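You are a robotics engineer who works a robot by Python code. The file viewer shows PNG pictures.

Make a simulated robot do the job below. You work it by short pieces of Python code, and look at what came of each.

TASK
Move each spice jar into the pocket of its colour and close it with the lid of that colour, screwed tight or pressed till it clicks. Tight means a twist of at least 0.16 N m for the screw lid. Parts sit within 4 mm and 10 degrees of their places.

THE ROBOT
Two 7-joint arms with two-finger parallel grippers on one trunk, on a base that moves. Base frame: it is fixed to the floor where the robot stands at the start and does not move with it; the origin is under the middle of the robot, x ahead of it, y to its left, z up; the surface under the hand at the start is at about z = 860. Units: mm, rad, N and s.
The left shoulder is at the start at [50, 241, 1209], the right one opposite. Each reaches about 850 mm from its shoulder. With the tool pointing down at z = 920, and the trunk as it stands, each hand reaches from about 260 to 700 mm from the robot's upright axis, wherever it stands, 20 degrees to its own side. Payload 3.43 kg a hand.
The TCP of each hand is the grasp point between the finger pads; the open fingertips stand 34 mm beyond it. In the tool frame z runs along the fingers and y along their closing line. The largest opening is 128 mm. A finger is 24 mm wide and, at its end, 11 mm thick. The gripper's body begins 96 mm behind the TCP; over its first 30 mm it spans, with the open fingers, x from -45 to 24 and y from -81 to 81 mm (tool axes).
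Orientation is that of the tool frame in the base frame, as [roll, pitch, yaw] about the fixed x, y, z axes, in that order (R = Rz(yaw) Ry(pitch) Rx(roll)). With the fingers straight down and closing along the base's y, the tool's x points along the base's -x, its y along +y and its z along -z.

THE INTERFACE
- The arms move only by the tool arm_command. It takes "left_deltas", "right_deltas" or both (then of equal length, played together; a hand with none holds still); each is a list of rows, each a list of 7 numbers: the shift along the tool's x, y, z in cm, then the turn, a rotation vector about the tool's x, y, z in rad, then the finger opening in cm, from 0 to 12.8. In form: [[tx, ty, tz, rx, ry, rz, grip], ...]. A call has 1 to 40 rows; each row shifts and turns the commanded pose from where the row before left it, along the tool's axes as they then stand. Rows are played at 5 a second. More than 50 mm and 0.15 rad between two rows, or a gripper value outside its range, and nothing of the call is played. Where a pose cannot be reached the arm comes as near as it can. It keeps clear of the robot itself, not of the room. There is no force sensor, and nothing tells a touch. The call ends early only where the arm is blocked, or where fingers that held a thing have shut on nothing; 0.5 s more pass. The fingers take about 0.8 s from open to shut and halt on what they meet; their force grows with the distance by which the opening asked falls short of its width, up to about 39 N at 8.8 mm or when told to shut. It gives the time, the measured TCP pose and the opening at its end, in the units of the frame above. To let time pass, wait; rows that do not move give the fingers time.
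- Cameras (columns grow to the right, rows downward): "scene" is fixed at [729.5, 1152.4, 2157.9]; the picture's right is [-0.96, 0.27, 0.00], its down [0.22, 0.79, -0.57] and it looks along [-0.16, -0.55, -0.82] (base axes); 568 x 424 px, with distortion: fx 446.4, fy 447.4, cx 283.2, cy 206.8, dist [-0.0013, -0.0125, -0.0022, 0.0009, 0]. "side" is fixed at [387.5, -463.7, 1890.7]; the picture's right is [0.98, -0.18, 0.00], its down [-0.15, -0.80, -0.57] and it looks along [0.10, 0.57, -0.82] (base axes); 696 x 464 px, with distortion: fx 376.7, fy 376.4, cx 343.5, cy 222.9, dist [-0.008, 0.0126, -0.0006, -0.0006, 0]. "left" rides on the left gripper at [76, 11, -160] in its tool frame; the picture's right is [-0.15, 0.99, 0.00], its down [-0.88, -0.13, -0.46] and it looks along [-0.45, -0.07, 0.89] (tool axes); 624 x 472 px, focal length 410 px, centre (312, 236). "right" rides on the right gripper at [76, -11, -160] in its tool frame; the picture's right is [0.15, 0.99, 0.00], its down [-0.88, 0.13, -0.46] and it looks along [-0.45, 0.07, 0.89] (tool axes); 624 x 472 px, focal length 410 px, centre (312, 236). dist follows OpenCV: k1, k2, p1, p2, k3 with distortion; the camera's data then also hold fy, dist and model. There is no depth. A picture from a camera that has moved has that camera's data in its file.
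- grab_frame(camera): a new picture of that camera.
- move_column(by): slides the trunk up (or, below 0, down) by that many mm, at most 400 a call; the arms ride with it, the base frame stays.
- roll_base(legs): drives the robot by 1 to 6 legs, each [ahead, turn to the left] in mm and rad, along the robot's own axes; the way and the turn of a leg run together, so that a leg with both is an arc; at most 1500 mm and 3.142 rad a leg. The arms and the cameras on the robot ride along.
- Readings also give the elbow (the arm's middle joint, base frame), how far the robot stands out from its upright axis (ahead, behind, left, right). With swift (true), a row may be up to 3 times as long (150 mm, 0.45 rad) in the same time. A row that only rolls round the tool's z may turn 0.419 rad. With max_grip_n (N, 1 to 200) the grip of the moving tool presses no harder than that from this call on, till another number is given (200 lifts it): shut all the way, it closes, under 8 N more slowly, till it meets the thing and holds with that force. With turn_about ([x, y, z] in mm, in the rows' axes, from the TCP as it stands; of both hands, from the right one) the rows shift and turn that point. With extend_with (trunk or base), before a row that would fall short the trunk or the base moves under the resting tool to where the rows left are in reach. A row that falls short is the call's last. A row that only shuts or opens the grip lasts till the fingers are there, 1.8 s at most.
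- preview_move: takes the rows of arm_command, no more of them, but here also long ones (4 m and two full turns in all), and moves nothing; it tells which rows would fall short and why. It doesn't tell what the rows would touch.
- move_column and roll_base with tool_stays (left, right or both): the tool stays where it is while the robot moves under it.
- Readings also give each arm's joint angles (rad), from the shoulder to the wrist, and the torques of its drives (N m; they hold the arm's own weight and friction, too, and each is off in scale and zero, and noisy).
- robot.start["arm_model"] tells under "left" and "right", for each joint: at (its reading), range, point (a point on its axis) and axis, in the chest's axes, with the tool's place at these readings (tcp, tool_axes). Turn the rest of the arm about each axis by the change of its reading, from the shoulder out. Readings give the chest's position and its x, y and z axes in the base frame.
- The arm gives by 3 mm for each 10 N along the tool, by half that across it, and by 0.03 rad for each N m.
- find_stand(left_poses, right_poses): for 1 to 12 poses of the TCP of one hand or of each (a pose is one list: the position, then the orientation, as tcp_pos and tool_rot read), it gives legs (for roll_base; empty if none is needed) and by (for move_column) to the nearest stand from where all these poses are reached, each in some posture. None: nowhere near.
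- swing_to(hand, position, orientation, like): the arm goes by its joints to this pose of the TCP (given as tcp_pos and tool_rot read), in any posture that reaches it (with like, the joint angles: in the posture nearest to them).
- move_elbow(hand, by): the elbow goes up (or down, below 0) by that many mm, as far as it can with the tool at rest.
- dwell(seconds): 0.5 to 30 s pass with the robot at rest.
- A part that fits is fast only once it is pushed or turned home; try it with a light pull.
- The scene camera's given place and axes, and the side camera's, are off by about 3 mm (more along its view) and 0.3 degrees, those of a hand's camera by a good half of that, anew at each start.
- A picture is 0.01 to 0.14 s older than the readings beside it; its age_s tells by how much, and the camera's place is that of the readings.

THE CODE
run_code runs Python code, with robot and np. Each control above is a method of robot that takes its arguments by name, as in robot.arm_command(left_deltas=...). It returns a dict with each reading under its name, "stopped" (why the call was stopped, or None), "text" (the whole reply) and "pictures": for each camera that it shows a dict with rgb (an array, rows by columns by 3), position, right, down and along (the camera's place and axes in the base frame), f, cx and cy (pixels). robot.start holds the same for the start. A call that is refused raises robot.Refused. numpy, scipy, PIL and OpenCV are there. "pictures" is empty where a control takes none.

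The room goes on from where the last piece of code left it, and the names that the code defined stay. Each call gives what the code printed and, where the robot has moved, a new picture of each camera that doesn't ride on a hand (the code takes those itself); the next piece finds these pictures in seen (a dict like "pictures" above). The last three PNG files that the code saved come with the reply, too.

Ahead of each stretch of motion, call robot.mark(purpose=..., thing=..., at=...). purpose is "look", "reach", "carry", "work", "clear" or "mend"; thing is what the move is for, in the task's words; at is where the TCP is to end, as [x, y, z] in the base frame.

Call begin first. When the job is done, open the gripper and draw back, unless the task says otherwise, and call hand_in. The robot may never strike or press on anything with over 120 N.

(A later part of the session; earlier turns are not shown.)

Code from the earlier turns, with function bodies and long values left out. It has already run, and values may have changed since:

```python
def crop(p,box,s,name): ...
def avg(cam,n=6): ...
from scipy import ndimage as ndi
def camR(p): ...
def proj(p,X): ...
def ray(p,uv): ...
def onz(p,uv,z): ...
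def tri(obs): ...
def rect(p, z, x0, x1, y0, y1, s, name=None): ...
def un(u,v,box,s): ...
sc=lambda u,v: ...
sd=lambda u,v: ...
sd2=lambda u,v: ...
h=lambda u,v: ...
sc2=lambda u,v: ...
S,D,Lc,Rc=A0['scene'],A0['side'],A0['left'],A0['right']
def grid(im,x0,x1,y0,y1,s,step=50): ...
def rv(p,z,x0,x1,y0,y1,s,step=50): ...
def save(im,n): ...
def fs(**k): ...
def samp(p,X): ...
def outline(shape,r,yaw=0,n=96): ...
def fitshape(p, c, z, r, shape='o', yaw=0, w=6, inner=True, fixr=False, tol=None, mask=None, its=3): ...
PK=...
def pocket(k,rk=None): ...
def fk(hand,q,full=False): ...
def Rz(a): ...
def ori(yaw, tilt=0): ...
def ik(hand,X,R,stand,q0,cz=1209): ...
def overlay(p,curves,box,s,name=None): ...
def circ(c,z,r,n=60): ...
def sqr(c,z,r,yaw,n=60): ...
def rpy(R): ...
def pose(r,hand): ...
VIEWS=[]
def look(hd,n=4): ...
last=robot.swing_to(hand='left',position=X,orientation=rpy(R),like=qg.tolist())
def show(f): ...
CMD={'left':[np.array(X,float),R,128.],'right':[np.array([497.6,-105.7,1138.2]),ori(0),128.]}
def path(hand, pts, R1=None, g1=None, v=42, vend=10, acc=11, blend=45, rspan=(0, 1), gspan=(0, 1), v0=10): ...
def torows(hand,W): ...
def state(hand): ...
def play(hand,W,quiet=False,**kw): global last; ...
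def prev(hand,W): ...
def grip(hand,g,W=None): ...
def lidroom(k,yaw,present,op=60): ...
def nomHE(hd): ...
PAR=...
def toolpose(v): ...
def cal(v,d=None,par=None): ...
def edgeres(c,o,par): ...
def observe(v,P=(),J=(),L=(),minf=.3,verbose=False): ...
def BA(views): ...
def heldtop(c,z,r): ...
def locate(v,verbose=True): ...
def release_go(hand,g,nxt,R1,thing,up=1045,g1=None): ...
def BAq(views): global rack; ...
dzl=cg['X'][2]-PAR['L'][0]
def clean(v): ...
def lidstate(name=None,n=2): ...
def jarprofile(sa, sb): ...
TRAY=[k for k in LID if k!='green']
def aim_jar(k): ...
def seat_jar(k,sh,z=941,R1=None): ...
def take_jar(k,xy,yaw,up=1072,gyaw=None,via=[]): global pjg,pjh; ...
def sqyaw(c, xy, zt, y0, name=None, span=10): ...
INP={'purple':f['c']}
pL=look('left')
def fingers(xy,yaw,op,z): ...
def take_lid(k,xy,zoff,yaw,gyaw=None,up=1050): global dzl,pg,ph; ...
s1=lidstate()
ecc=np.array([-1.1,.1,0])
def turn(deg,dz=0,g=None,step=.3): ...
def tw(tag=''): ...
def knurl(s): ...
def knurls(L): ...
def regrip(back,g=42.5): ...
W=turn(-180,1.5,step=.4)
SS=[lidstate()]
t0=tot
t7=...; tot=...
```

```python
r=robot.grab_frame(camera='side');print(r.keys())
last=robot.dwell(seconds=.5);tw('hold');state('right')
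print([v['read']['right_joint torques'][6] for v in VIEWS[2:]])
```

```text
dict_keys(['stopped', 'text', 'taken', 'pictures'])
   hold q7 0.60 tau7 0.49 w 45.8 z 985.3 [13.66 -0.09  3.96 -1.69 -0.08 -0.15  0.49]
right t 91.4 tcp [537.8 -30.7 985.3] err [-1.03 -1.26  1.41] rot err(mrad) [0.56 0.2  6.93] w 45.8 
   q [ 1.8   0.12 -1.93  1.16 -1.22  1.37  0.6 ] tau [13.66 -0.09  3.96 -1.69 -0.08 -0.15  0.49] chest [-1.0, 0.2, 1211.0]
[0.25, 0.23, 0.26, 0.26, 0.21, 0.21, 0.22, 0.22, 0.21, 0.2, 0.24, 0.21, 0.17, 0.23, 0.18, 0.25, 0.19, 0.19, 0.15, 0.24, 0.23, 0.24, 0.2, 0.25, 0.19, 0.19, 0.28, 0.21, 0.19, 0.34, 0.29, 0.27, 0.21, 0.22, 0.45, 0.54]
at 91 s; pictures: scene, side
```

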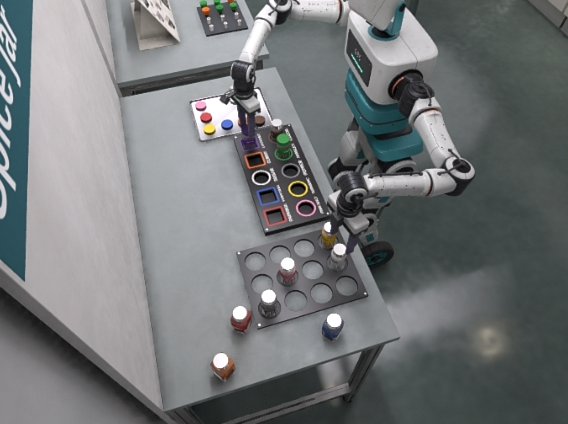

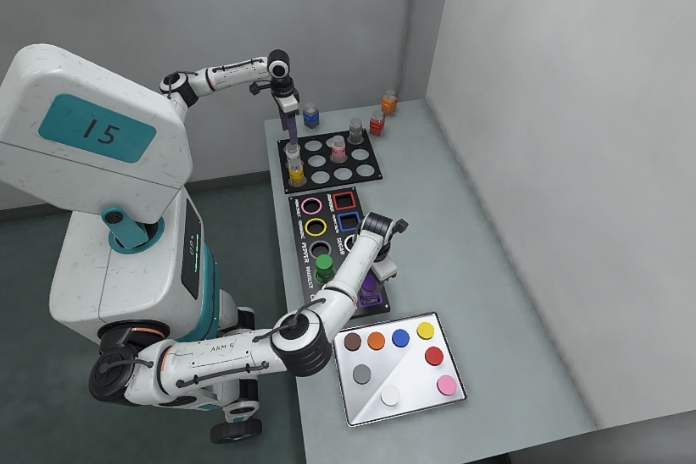

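```python
release_go('right',60,[358,-442,1060],ori(-35),('purple lid','grey lid'),up=1060)
c=cal(pL)
sh=take_jar('white',PAR['Jwhite']-(c['X']-CMD['left'][0])[:2]*.7,-5)
```

```text
right t 97.1 tcp [ 357.4 -442.  1060.1] err [-0.6  0.   0.1] rot err(mrad) [ 0.41 -3.94  3.28] w 60.1 
   q [ 2.05  1.51 -1.79  1.94 -1.45  1.8  -2.09] tau [ 6.34 -6.73  5.08 -0.14 -0.1   0.04  0.29] chest [-0.0, -0.6, 1211.2]
left t 100.0 tcp [382.1 544.  938.4] err [0.23 0.35 0.4 ] rot err(mrad) [-2.51 -0.67 -2.21] w 47.0 
   q [ 1.47  1.53 -1.58  1.61  1.56 -1.46  0.35] tau [10.52  1.57  7.59  0.09 -0.06 -0.1  -0.08] chest [-0.0, -0.6, 1211.2]
left t 104.6 tcp [532.3 146.4 979.1] err [-0.89 -0.33 -0.9 ] rot err(mrad) [-3.76 -1.67 -4.33] w 47.0 
   q [ 1.59  0.5  -1.57  1.41  1.58 -1.57  0.82] tau [22.86  0.64  8.54  0.38 -0.08  0.05 -0.02] chest [0.4, -0.6, 1208.2]
nobs 5 tcp [532.5  146.04 978.97] jar [532.34 147.13] z 999.2 r 20.44 frac 0.43 rms 0.08 in hand [  0.22   1.05 -20.2 ] shift [ 0.36 -0.4 ] rot-cmd [-1.22 -1.38 -2.36]
at 105 s; pictures: scene, side, a.png
```

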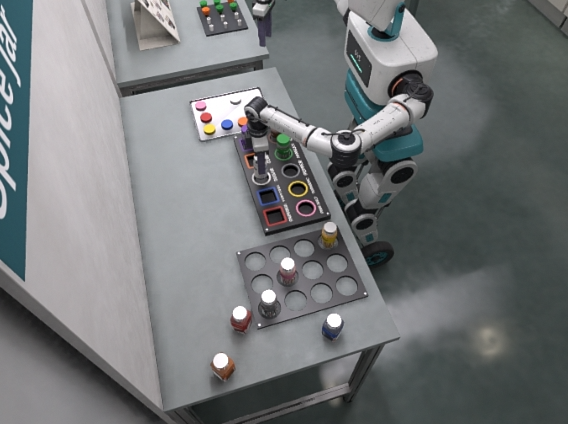

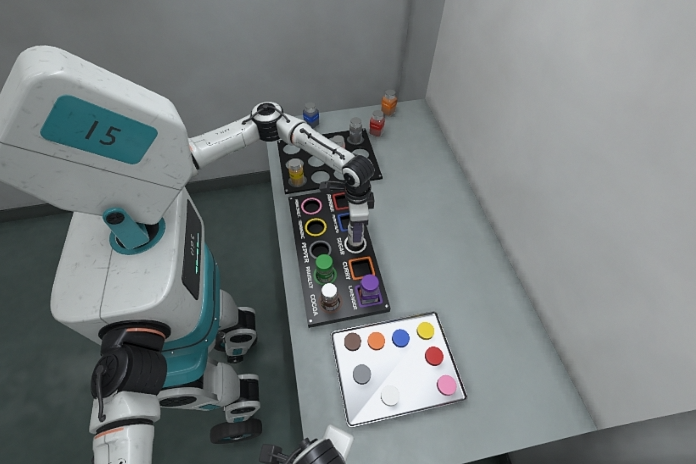

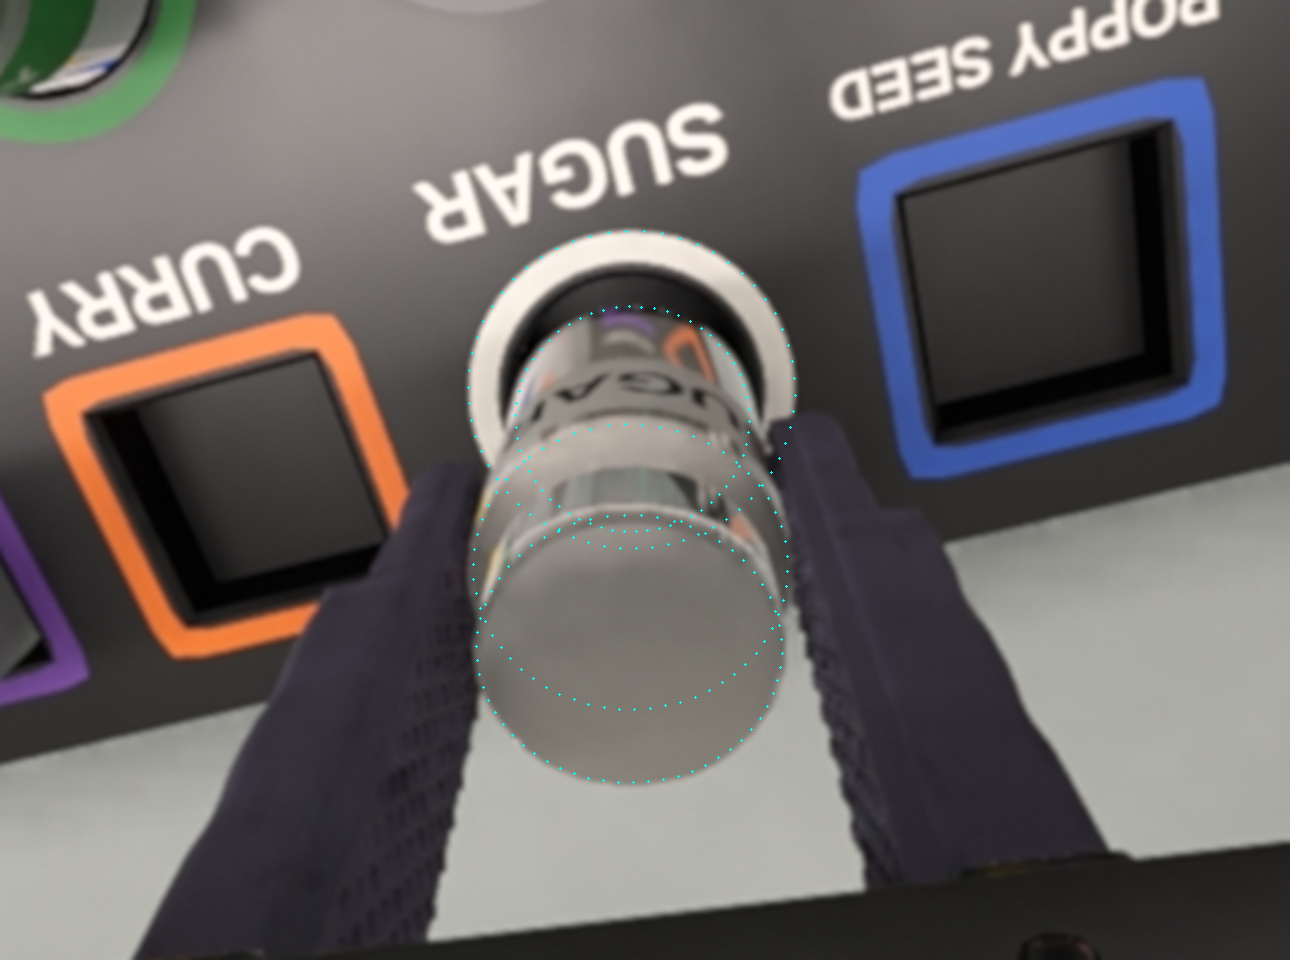

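```python
def seated(k):
    v=look('left',2);observe(v,P=PK);c=clean(v);f=heldtop(c,c['X'][2]+20.2,20.3);print('seated',k,len(v['obs']),show(f),pocket(k))
    if f is not None and np.linalg.norm(f['c']-pocket(k)[:2])<1.6: INP[k]=f['c']
def carry_jar(k,yaw,up,via=[]):
    global pjg,pjh
    play('left',grip('left',0));assert 43<last['left_gripper_width']<50
    pjg=look('left',2);X=CMD['left'][0];Pk=pocket(k)
    robot.mark(purpose='carry',thing=k+' spice jar',at=[Pk[0],Pk[1],942])
    pts=[[X[0],X[1],up]]+via+[[Pk[0]+.5,Pk[1]-.4,up],[Pk[0]+.5,Pk[1]-.4,980]]
    L=np.linalg.norm(np.diff(np.array([X]+pts),axis=0),axis=1)
    play('left',path('left',pts,R1=ori(yaw),blend=[32]+[100]*len(via)+[32],rspan=(L[0]/L.sum()*.7,1-L[-1]/L.sum()*.7),acc=8,v0=6))
    pjh=look('left');observe(pjh,P=PK);return aim_jar(k)
seat_jar('white',sh);seated('white')
release_go('left',68,np.r_[PAR['Jyellow']+[.3,-.5],938],ori(8),('white spice jar','yellow spice jar'),up=1050)
sh=carry_jar('yellow',0,1005)
```

```text
left t 105.9 tcp [532.1 147.1 942.7] err [-1.45  0.77  1.7 ] rot err(mrad) [-1.59  0.14 -4.33] w 47.0 
   q [ 1.52  0.49 -1.59  1.4   1.54 -1.52  0.81] tau [20.74  0.38  7.43  0.38 -0.07  0.02 -0.05] chest [0.0, -0.7, 1208.3]
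seated white 5 [531.89 146.68] z 962.2 r 20.57 frac 0.43 rms 0.08 [532.69 146.73 885.24]
left t 110.6 tcp [384.4 459.9 937.9] err [ 1.04  0.53 -0.1 ] rot err(mrad) [ 1.02  4.18 -1.04] w 68.3 
   q [ 1.42  1.48 -1.53  1.84  1.53 -1.47  0.5 ] tau [10.74  3.1   7.8   0.42 -0.1   0.01 -0.08] chest [-0.8, -0.8, 1211.6]
left t 112.0 tcp [384.  460.1 938. ] err [0.64 0.73 0.  ] rot err(mrad) [ 2.01  4.32 -1.04] w 46.7 
   q [ 1.42  1.48 -1.53  1.84  1.53 -1.47  0.5 ] tau [11.02  2.21  7.61  0.04 -0.03 -0.09 -0.07] chest [-0.9, -0.8, 1211.6]
left t 114.9 tcp [419.7 232.6 979.7] err [ 0.3   0.59 -0.3 ] rot err(mrad) [ 2.59 -7.   -0.58] w 46.7 
   q [ 1.58  0.94 -1.56  1.98  1.58 -1.58  1.04] tau [17.67  0.26  8.41  0.1  -0.02  0.02 -0.15] chest [0.7, -0.4, 1210.5]
nobs 5 tcp [418.41 231.52 979.25] jar [418.04 232.7 ] z 999.5 r 20.45 frac 0.47 rms 0.08 in hand [  0.26   1.27 -20.2 ] shift [ 0.86 -0.29] rot-cmd [ 4.08 -4.83  0.07]
at 115 s; pictures: scene, side, a.png
```

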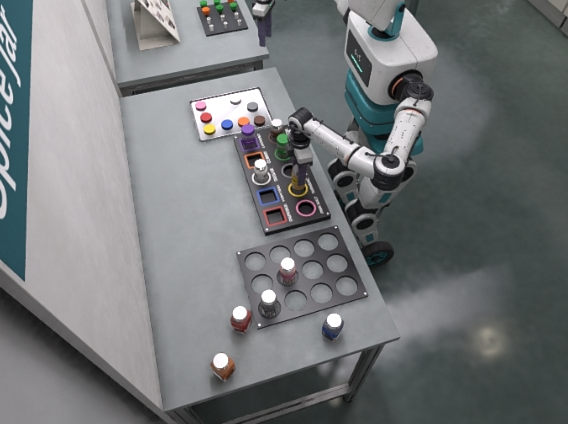

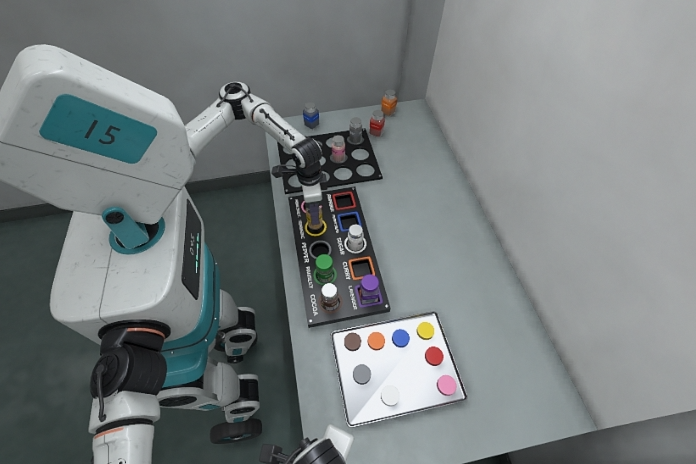

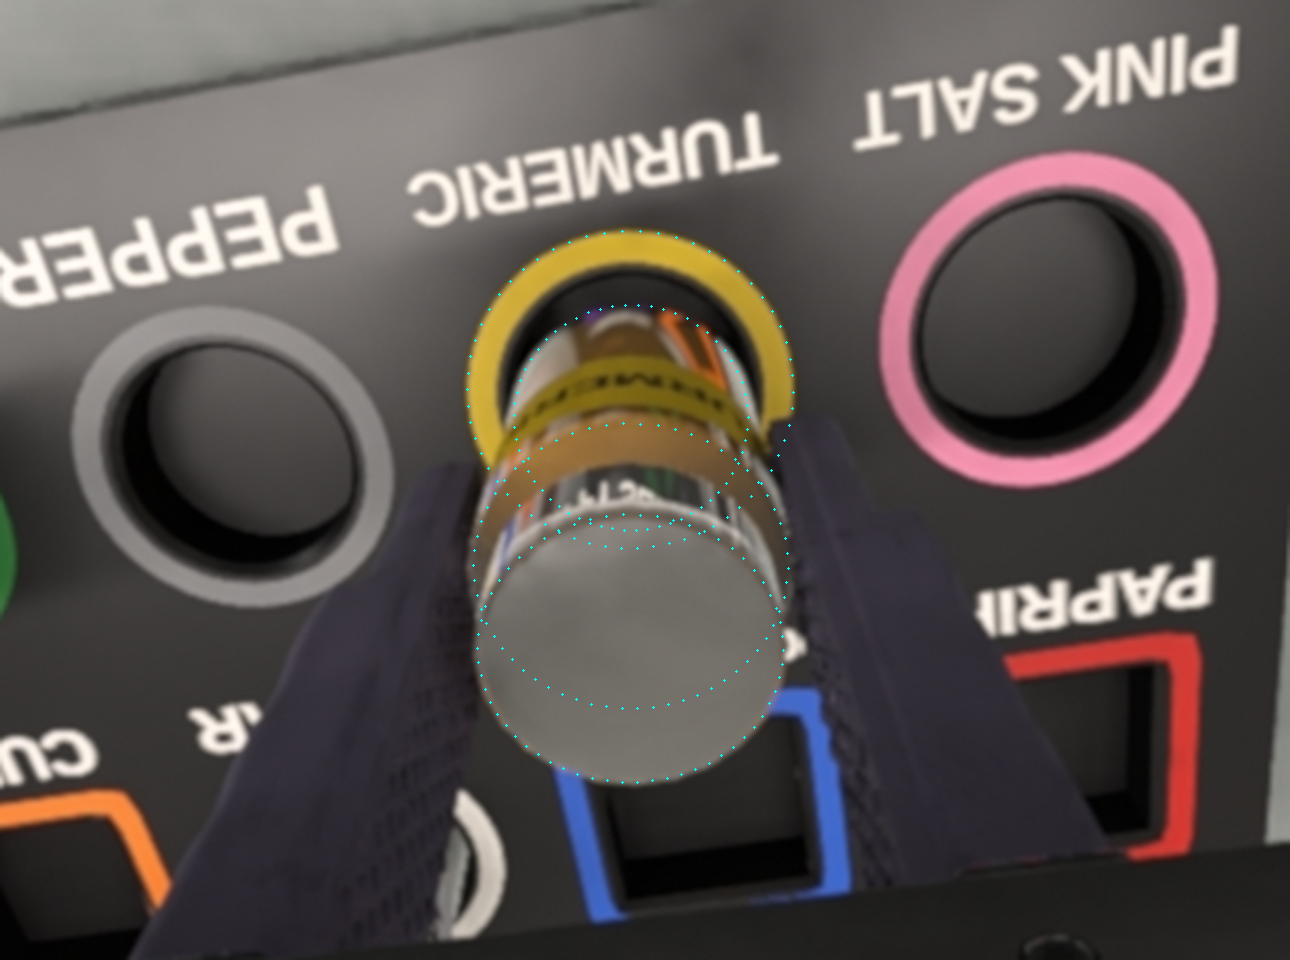

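```python
seat_jar('yellow',sh-[.4,0]);seated('yellow')
xy=PAR['Jpink']+[.6,-.7]
r=robot.preview_move(left_deltas=torows('left',[[np.r_[xy,1050],ori(15),68],[np.r_[xy,938],ori(15),68]]));print(r['text'],xy)
assert r['text'].startswith('every row')
release_go('left',68,np.r_[xy,938],ori(15),('yellow spice jar','pink spice jar'),up=1045)
sh=carry_jar('pink',0,1005)
```

```text
left t 116.3 tcp [419.7 231.6 942.8] err [-0.16 -0.13  1.8 ] rot err(mrad) [ 2.59 -5.   -0.59] w 46.7 
   q [ 1.5   0.94 -1.59  1.97  1.5  -1.52  1.03] tau [13.68 -0.45  6.24  0.08 -0.03  0.27 -0.1 ] chest [0.2, -0.6, 1210.6]
seated yellow 6 [418.15 232.7 ] z 962.6 r 20.45 frac 0.41 rms 0.08 [418.9  232.41 885.24]
every row is in reach [550.59 546.55]
left t 120.8 tcp [549.8 546.4 939. ] err [-0.79 -0.15  1.  ] rot err(mrad) [ 1.99  2.6  -4.21] w 67.7 
   q [ 1.49  0.88 -1.53  0.68  1.55 -1.52  0.06] tau [20.    0.62  5.   -0.05 -0.05  0.06 -0.03] chest [0.4, -0.5, 1210.4]
left t 121.9 tcp [550.1 546.5 938.8] err [-0.49 -0.05  0.8 ] rot err(mrad) [ 1.99  2.6  -4.21] w 47.0 
   q [ 1.49  0.88 -1.53  0.68  1.55 -1.51  0.06] tau [20.96  1.06  4.48  0.01  0.01 -0.03 -0.05] chest [0.5, -0.5, 1210.4]
left t 125.1 tcp [418.4 321.8 980.2] err [0.86 1.74 0.2 ] rot err(mrad) [ 1.59 -0.   -4.59] w 47.0 
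   q [ 1.56  1.17 -1.54  1.95  1.57 -1.59  0.78] tau [15.46  0.91  8.15  0.37 -0.04  0.   -0.03] chest [0.7, -0.4, 1210.3]
nobs 5 tcp [416.76 320.47 979.35] jar [414.98 321.78] z 999.6 r 20.37 frac 0.48 rms 0.08 in hand [  1.76   1.35 -20.2 ] shift [ 2.07 -1.32] rot-cmd [ 1.97 -1.35 -2.79]
at 125 s; pictures: scene, side, a.png
```

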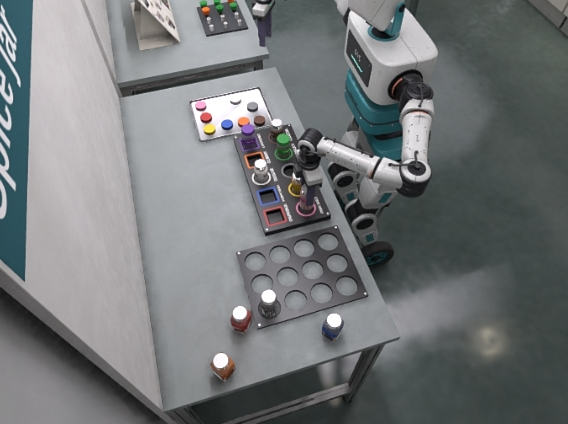

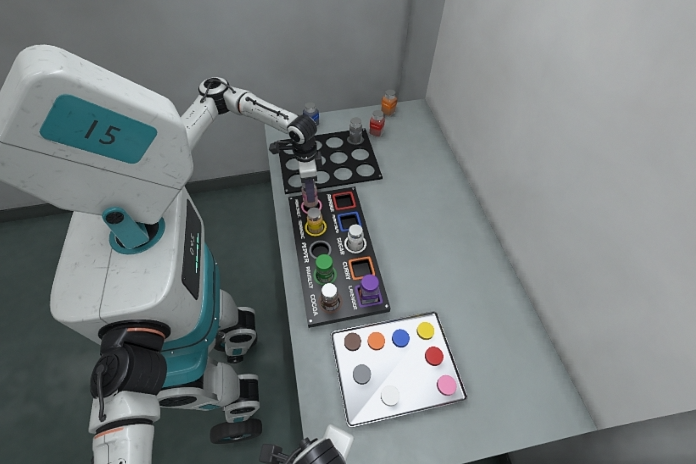

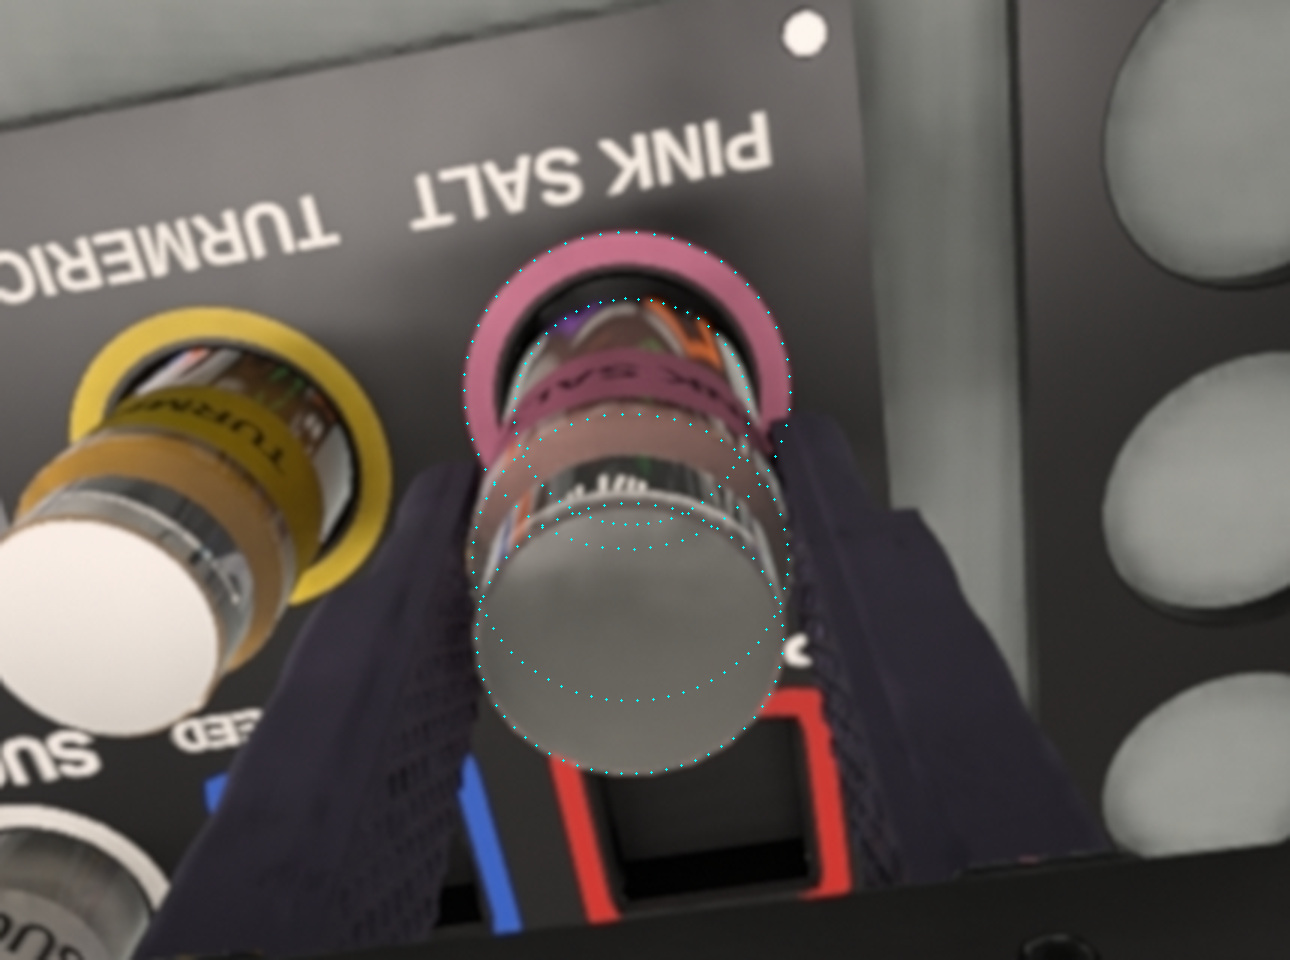

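```python
seat_jar('pink',sh+[.2,0]);seated('pink')
release_go('left',68,[515,428,1060],ori(10),('pink spice jar','grey spice jar'),up=1060)
S1=avg('scene',2);D1=avg('side',2)
def box(x0,x1,y0,y1,z):
    t=np.linspace(0,1,25)
    return np.array([[x0+(x1-x0)*s,y,z] for s in t for y in (y0,y1)]+[[x,y0+(y1-y0)*s,z] for s in t for x in (x0,x1)])
overlay(S,[box(-100,100,-220,220,860),box(-110,110,-280,280,110)],(300,20,460,290),5,'a.png')
overlay(D1,[box(-100,100,-220,220,860),box(-110,110,-280,280,110)],(60,180,320,464),4.5,'b.png');
```

```text
left t 126.4 tcp [418.3 319.  943.4] err [-1.51  0.26  2.4 ] rot err(mrad) [ 1.59 -0.   -4.59] w 47.0 
   q [ 1.48  1.15 -1.56  1.93  1.51 -1.52  0.78] tau [12.6  -0.14  6.44 -0.12 -0.07  0.24 -0.1 ] chest [-0.7, -0.9, 1209.2]
seated pink 4 [417.28 320.12] z 963.4 r 20.38 frac 0.35 rms 0.08 [417.04 320.46 885.24]
left t 129.5 tcp [ 515.3  428.1 1059.4] err [ 0.3  0.1 -0.6] rot err(mrad) [ 3.2   2.59 -4.94] w 68.1 
   q [ 1.71  1.02 -1.51  1.31  1.59 -1.77  0.47] tau [18.11 -1.32  7.24  0.31 -0.1   0.05 -0.02] chest [0.1, -0.9, 1208.5]
at 130 s; pictures: scene, side, a.png, b.png
```

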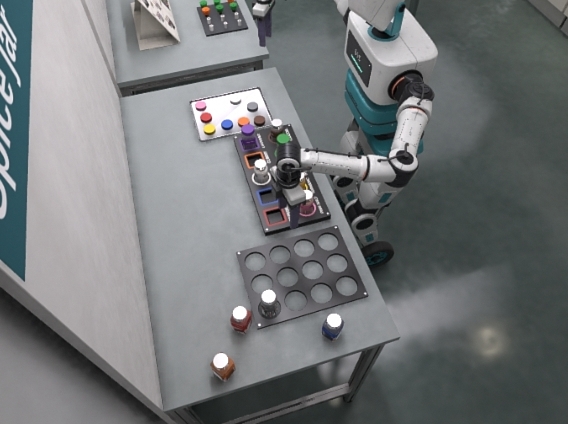

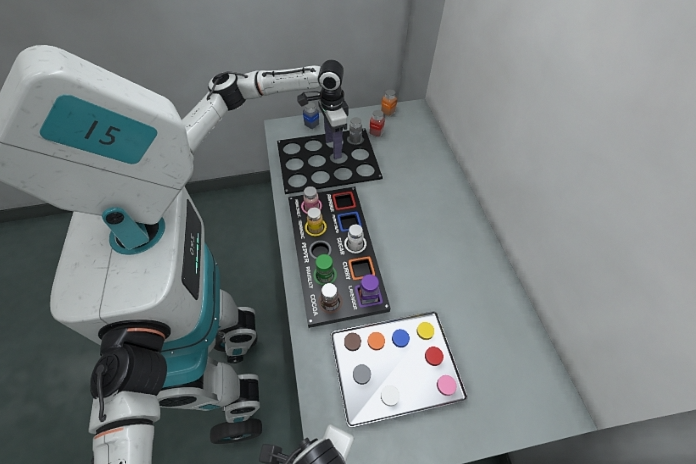

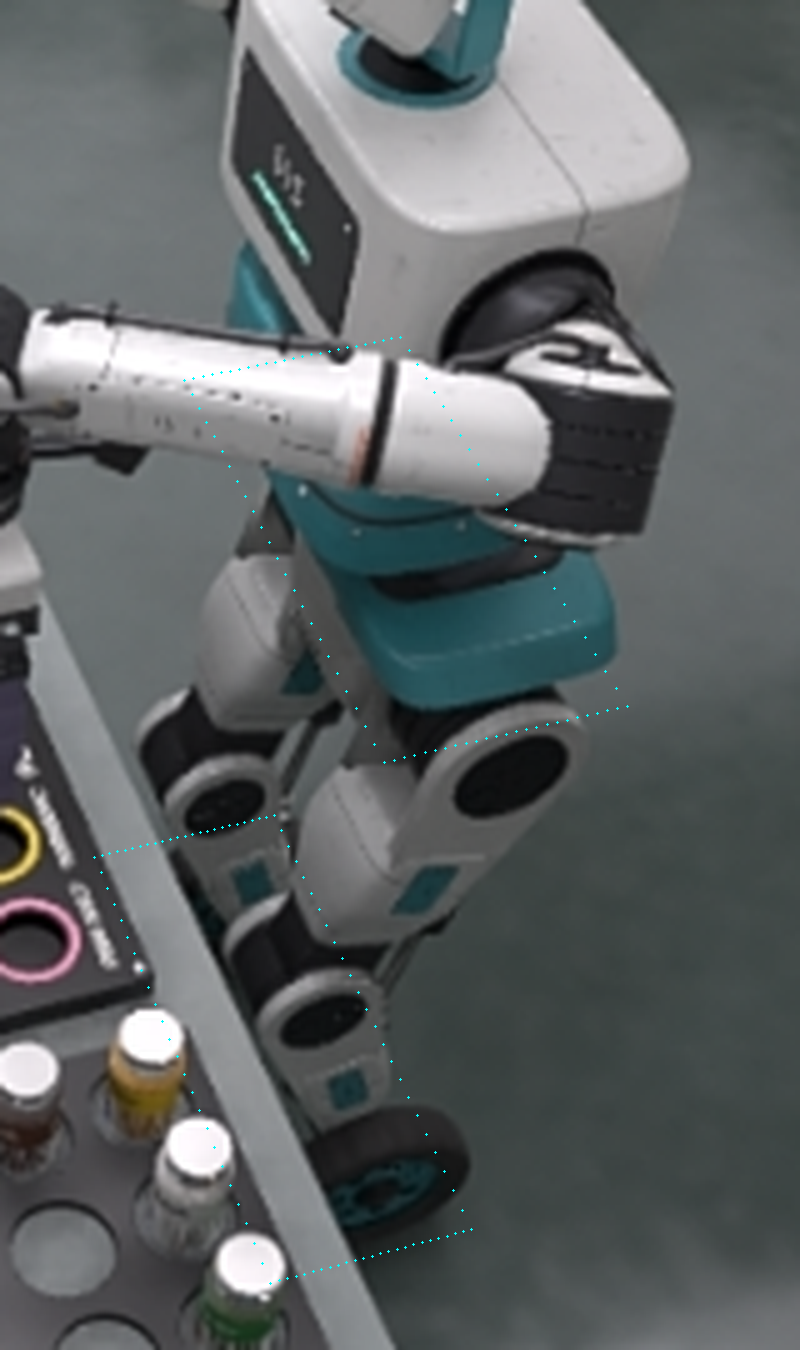

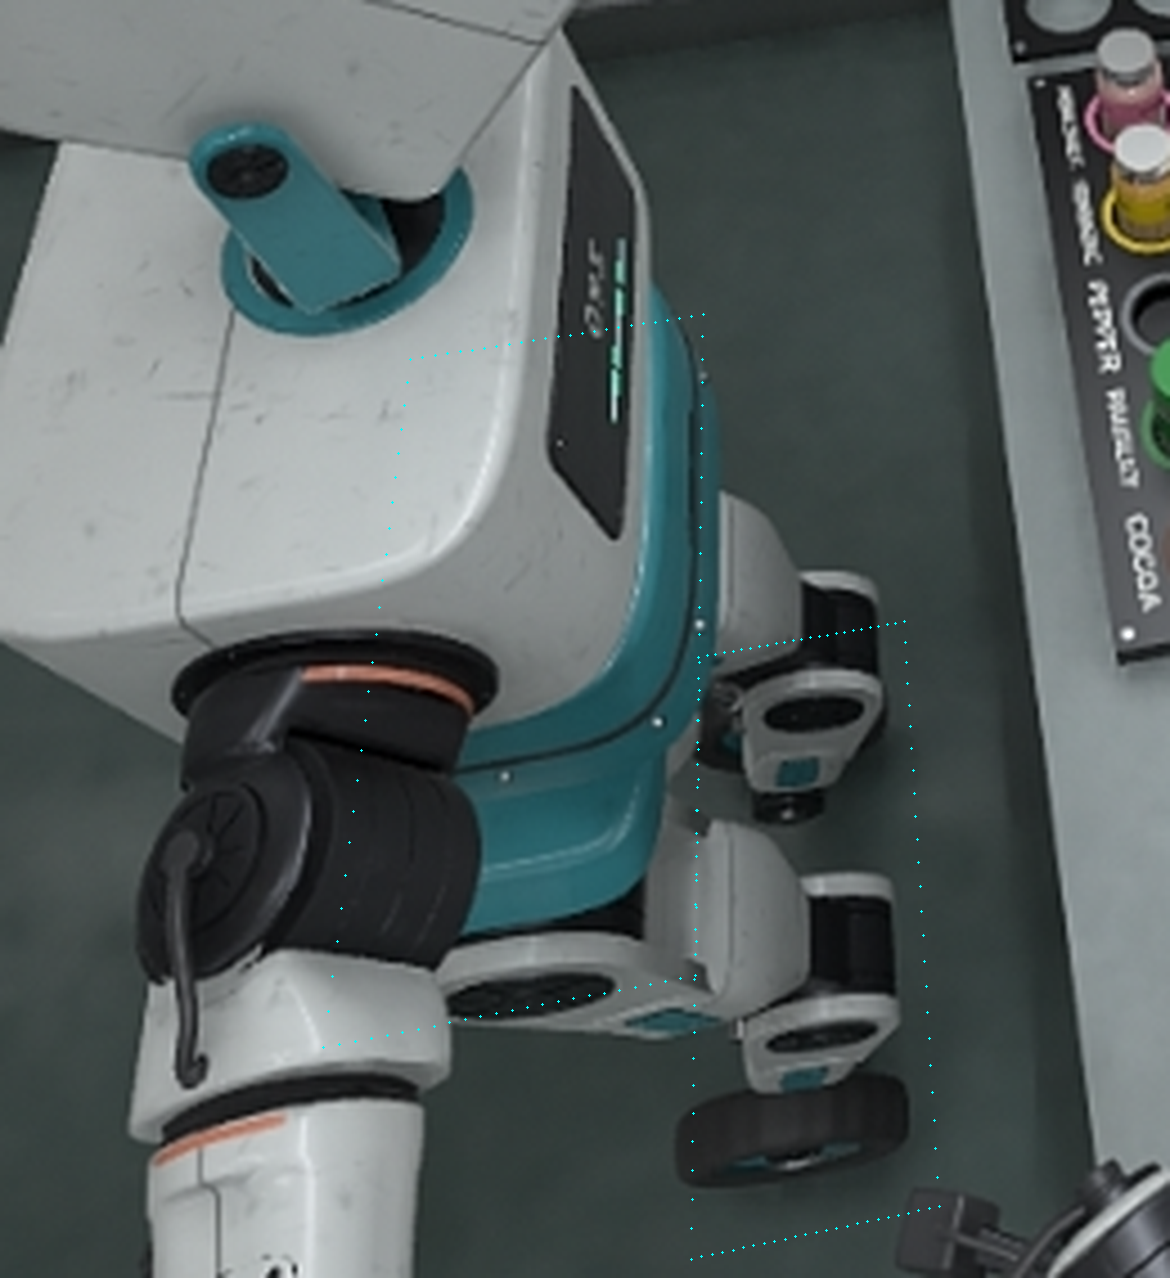

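```python
robot.mark(purpose='reach',thing='grey spice jar',at=[630,632,1060])
before=last
last=robot.roll_base(legs=[[0,1.396],[125,0],[139.6,-1.396]])
print(last['text'])
pL=look('left');pR=look('right');crop(pL,(0,0,624,472),2,'a.png');crop(pR,(0,0,624,472),2,'b.png')
```

```text
time: 137.9
left_tcp_pos: [638.4, 630.9, 1058.7]
left_tool_rot: [3.141, 0.002, -2.977]
left_gripper_width: 68.1
left_joint angles: [1.709, 1.021, -1.499, 1.316, 1.592, -1.77, 0.471]
left_joint torques: [18.57, -1.23, 7.58, 0.37, -0.05, -0.12, -0.07]
left_elbow: [349.0, 700.4, 1238.1]
right_tcp_pos: [479.8, -237.4, 1059.7]
right_tool_rot: [-3.14, -0.001, 2.527]
right_gripper_width: 60.1
right_joint angles: [1.948, 1.504, -1.679, 1.937, -1.449, 1.813, -2.087]
right_joint torques: [6.49, -5.34, 5.12, -0.09, -0.05, 0.02, 0.18]
right_elbow: [205.8, -342.7, 1220.1]
trunk travel left (down, up): [-380.0, 21.0]
robot x, y, heading: [123.6, 208.5, -0.006]
stands out: [561.0, 280.0, 554.0, 608.0]
chest position: [121.6, 205.2, 1209.3]
chest axes: [[1.0, -0.0041, -0.0002], [0.0041, 1.0, 0.0001], [0.0002, -0.0001, 1.0]]
at 138 s; pictures: scene, side, a.png, b.png
```

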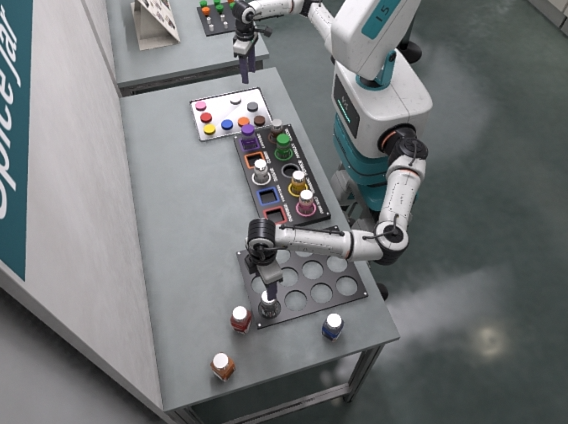

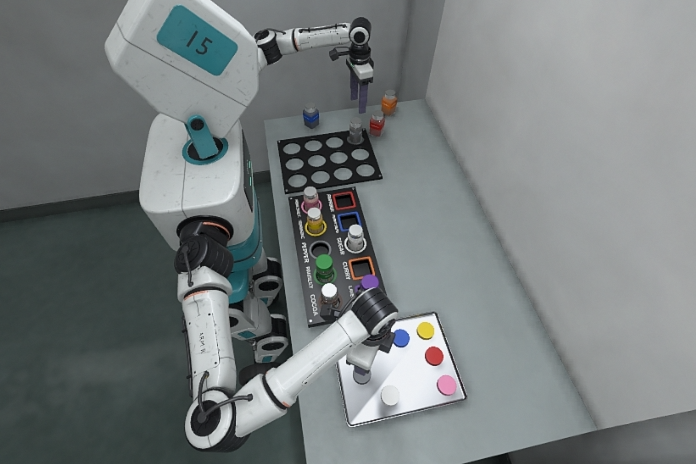

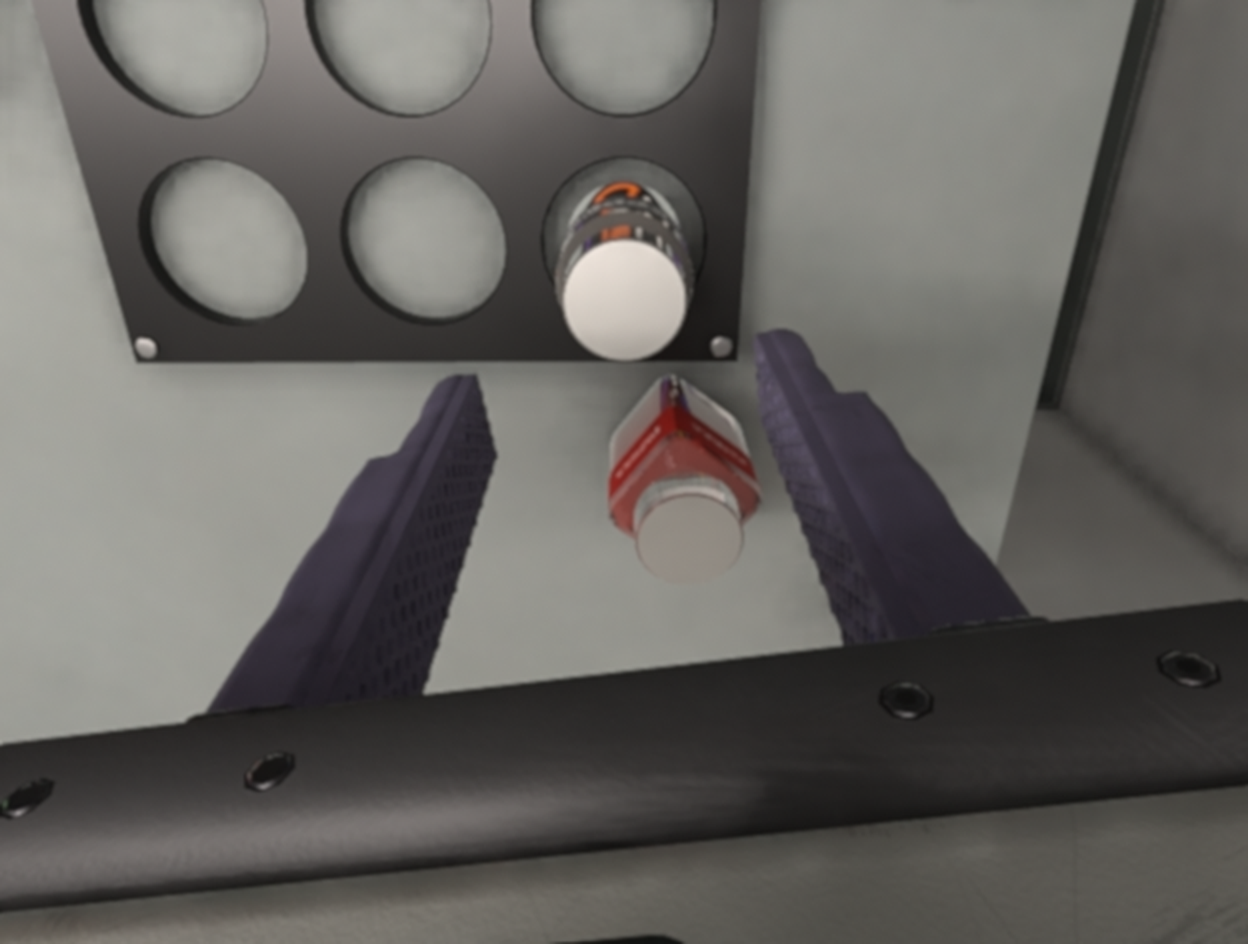

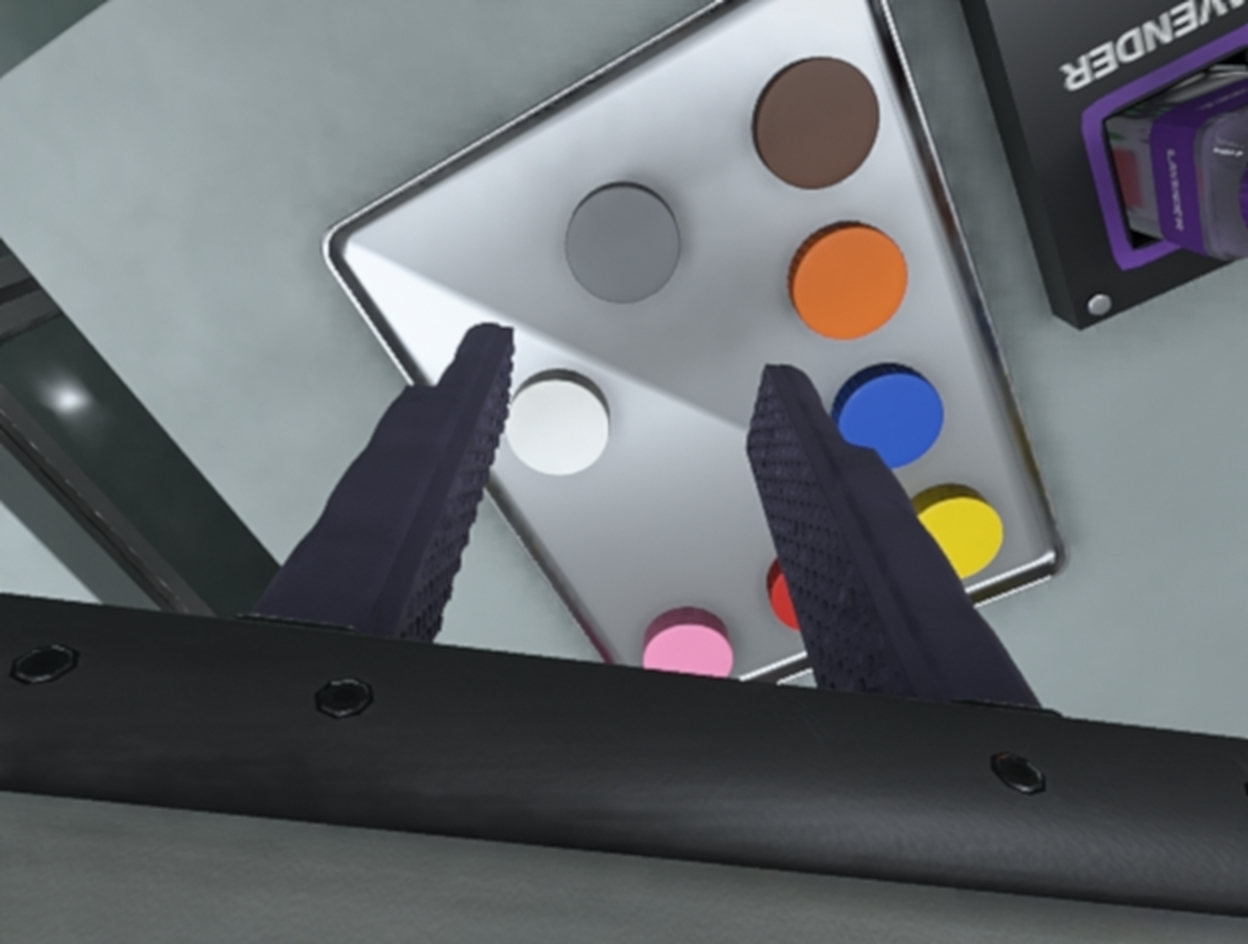

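```python
CMD['left']=[cal(pL)['X'],cal(pL)['R'],68.];CMD['right']=[cal(pR)['X'],cal(pR)['R'],60.]
observe(pR,L=TRAY,verbose=True);cR=locate(pR)
assert np.abs(pR['d'][:3]).max()<2.5 and len(pR['obs'])>=2
c=cal(pL)
fgy=fitshape(c,[631,634],PAR['J'][0],19.9,w=4);print(show(fgy))
frd=fitshape(c,[722,660],PAR['J'][0],19.9,w=4);print(show(frd))
print('red yaw',sqyaw(c,frd['c'],957.8,48,'b.png',span=15),sqyaw(c,frd['c'],957.8,-42,span=15))
cb=cal(VIEWS[4]);fbl=fitshape(cb,[473,752],PAR['J'][0],19.9,w=4);print(show(fbl),'blue yaw',sqyaw(cb,fbl['c'],957.8,30,'c.png',span=15))
assert fgy['frac']>.6
sh=take_jar('grey',fgy['c']+[.3,-1],-12,up=1075)
```

```text
L yellow [ 668.99 -158.91] z 880.4 r 23.55 frac 0.60 rms 0.13
L red [ 669.2  -227.84] z 880.4 r 23.90 frac 0.40 rms 0.18
L pink [ 678.86 -303.56] z 880.4 r 23.33 frac 0.64 rms 0.13
L blue [ 596.15 -165.93] z 880.4 r 23.26 frac 0.67 rms 0.09
L orange [ 529.26 -161.32] z 880.4 r 23.30 frac 0.80 rms 0.13
L white [ 531.97 -301.  ] z 880.4 r 23.28 frac 0.84 rms 0.14
L brown [ 465.75 -151.95] z 880.4 r 23.28 frac 0.70 rms 0.12
L grey [ 472.87 -238.16] z 880.4 r 23.77 frac 0.74 rms 0.14
loc [-0.3   0.7   0.14 -0.56  0.55  0.62] X [ 478.94 -236.66 1059.87] X-cmd [-0.3   0.7   0.14] rot-cmd [-0.56  0.55  0.62] [('Lyellow', 0.26), ('Lpink', 0.18), ('Lblue', 0.14), ('Lorange', 0.59), ('Lwhite', 0.19), ('Lbrown', 0.57), ('Lgrey', 0.63)]
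[632.6  632.78] z 957.8 r 19.88 frac 1.00 rms 0.13
[723.22 658.62] z 957.8 r 20.67 frac 0.49 rms 0.12
red yaw 53.5 -36.75
[474.49 752.7 ] z 957.8 r 19.92 frac 0.52 rms 0.16 blue yaw 37.25
left t 140.6 tcp [633.4 632.7 938.2] err [0.5  0.92 0.2 ] rot err(mrad) [-0.83  2.13  0.34] w 47.1 
   q [ 1.47  1.06 -1.53  1.38  1.53 -1.51  0.49] tau [18.03  1.7   7.51  0.32  0.02 -0.07 -0.1 ] chest [121.6, 205.3, 1209.3]
left t 145.6 tcp [422.5 144.9 979.3] err [ 1.24  0.53 -0.7 ] rot err(mrad) [-1.77 -0.65  1.85] w 47.1 
   q [ 1.66  0.04 -1.62  1.89  1.64 -1.5   1.63] tau [17.3   1.43  8.64 -0.03 -0.01 -0.01  0.  ] chest [121.7, 205.2, 1208.9]
nobs 7 tcp [421.67 143.9  979.1 ] jar [421.03 145.37] z 999.3 r 20.32 frac 0.39 rms 0.11 in hand [  0.88   1.29 -20.2 ] shift [-0.28 -1.  ] rot-cmd [-1.47 -2.08  1.77]
at 146 s; pictures: scene, side, b.png, c.png, a.png
```

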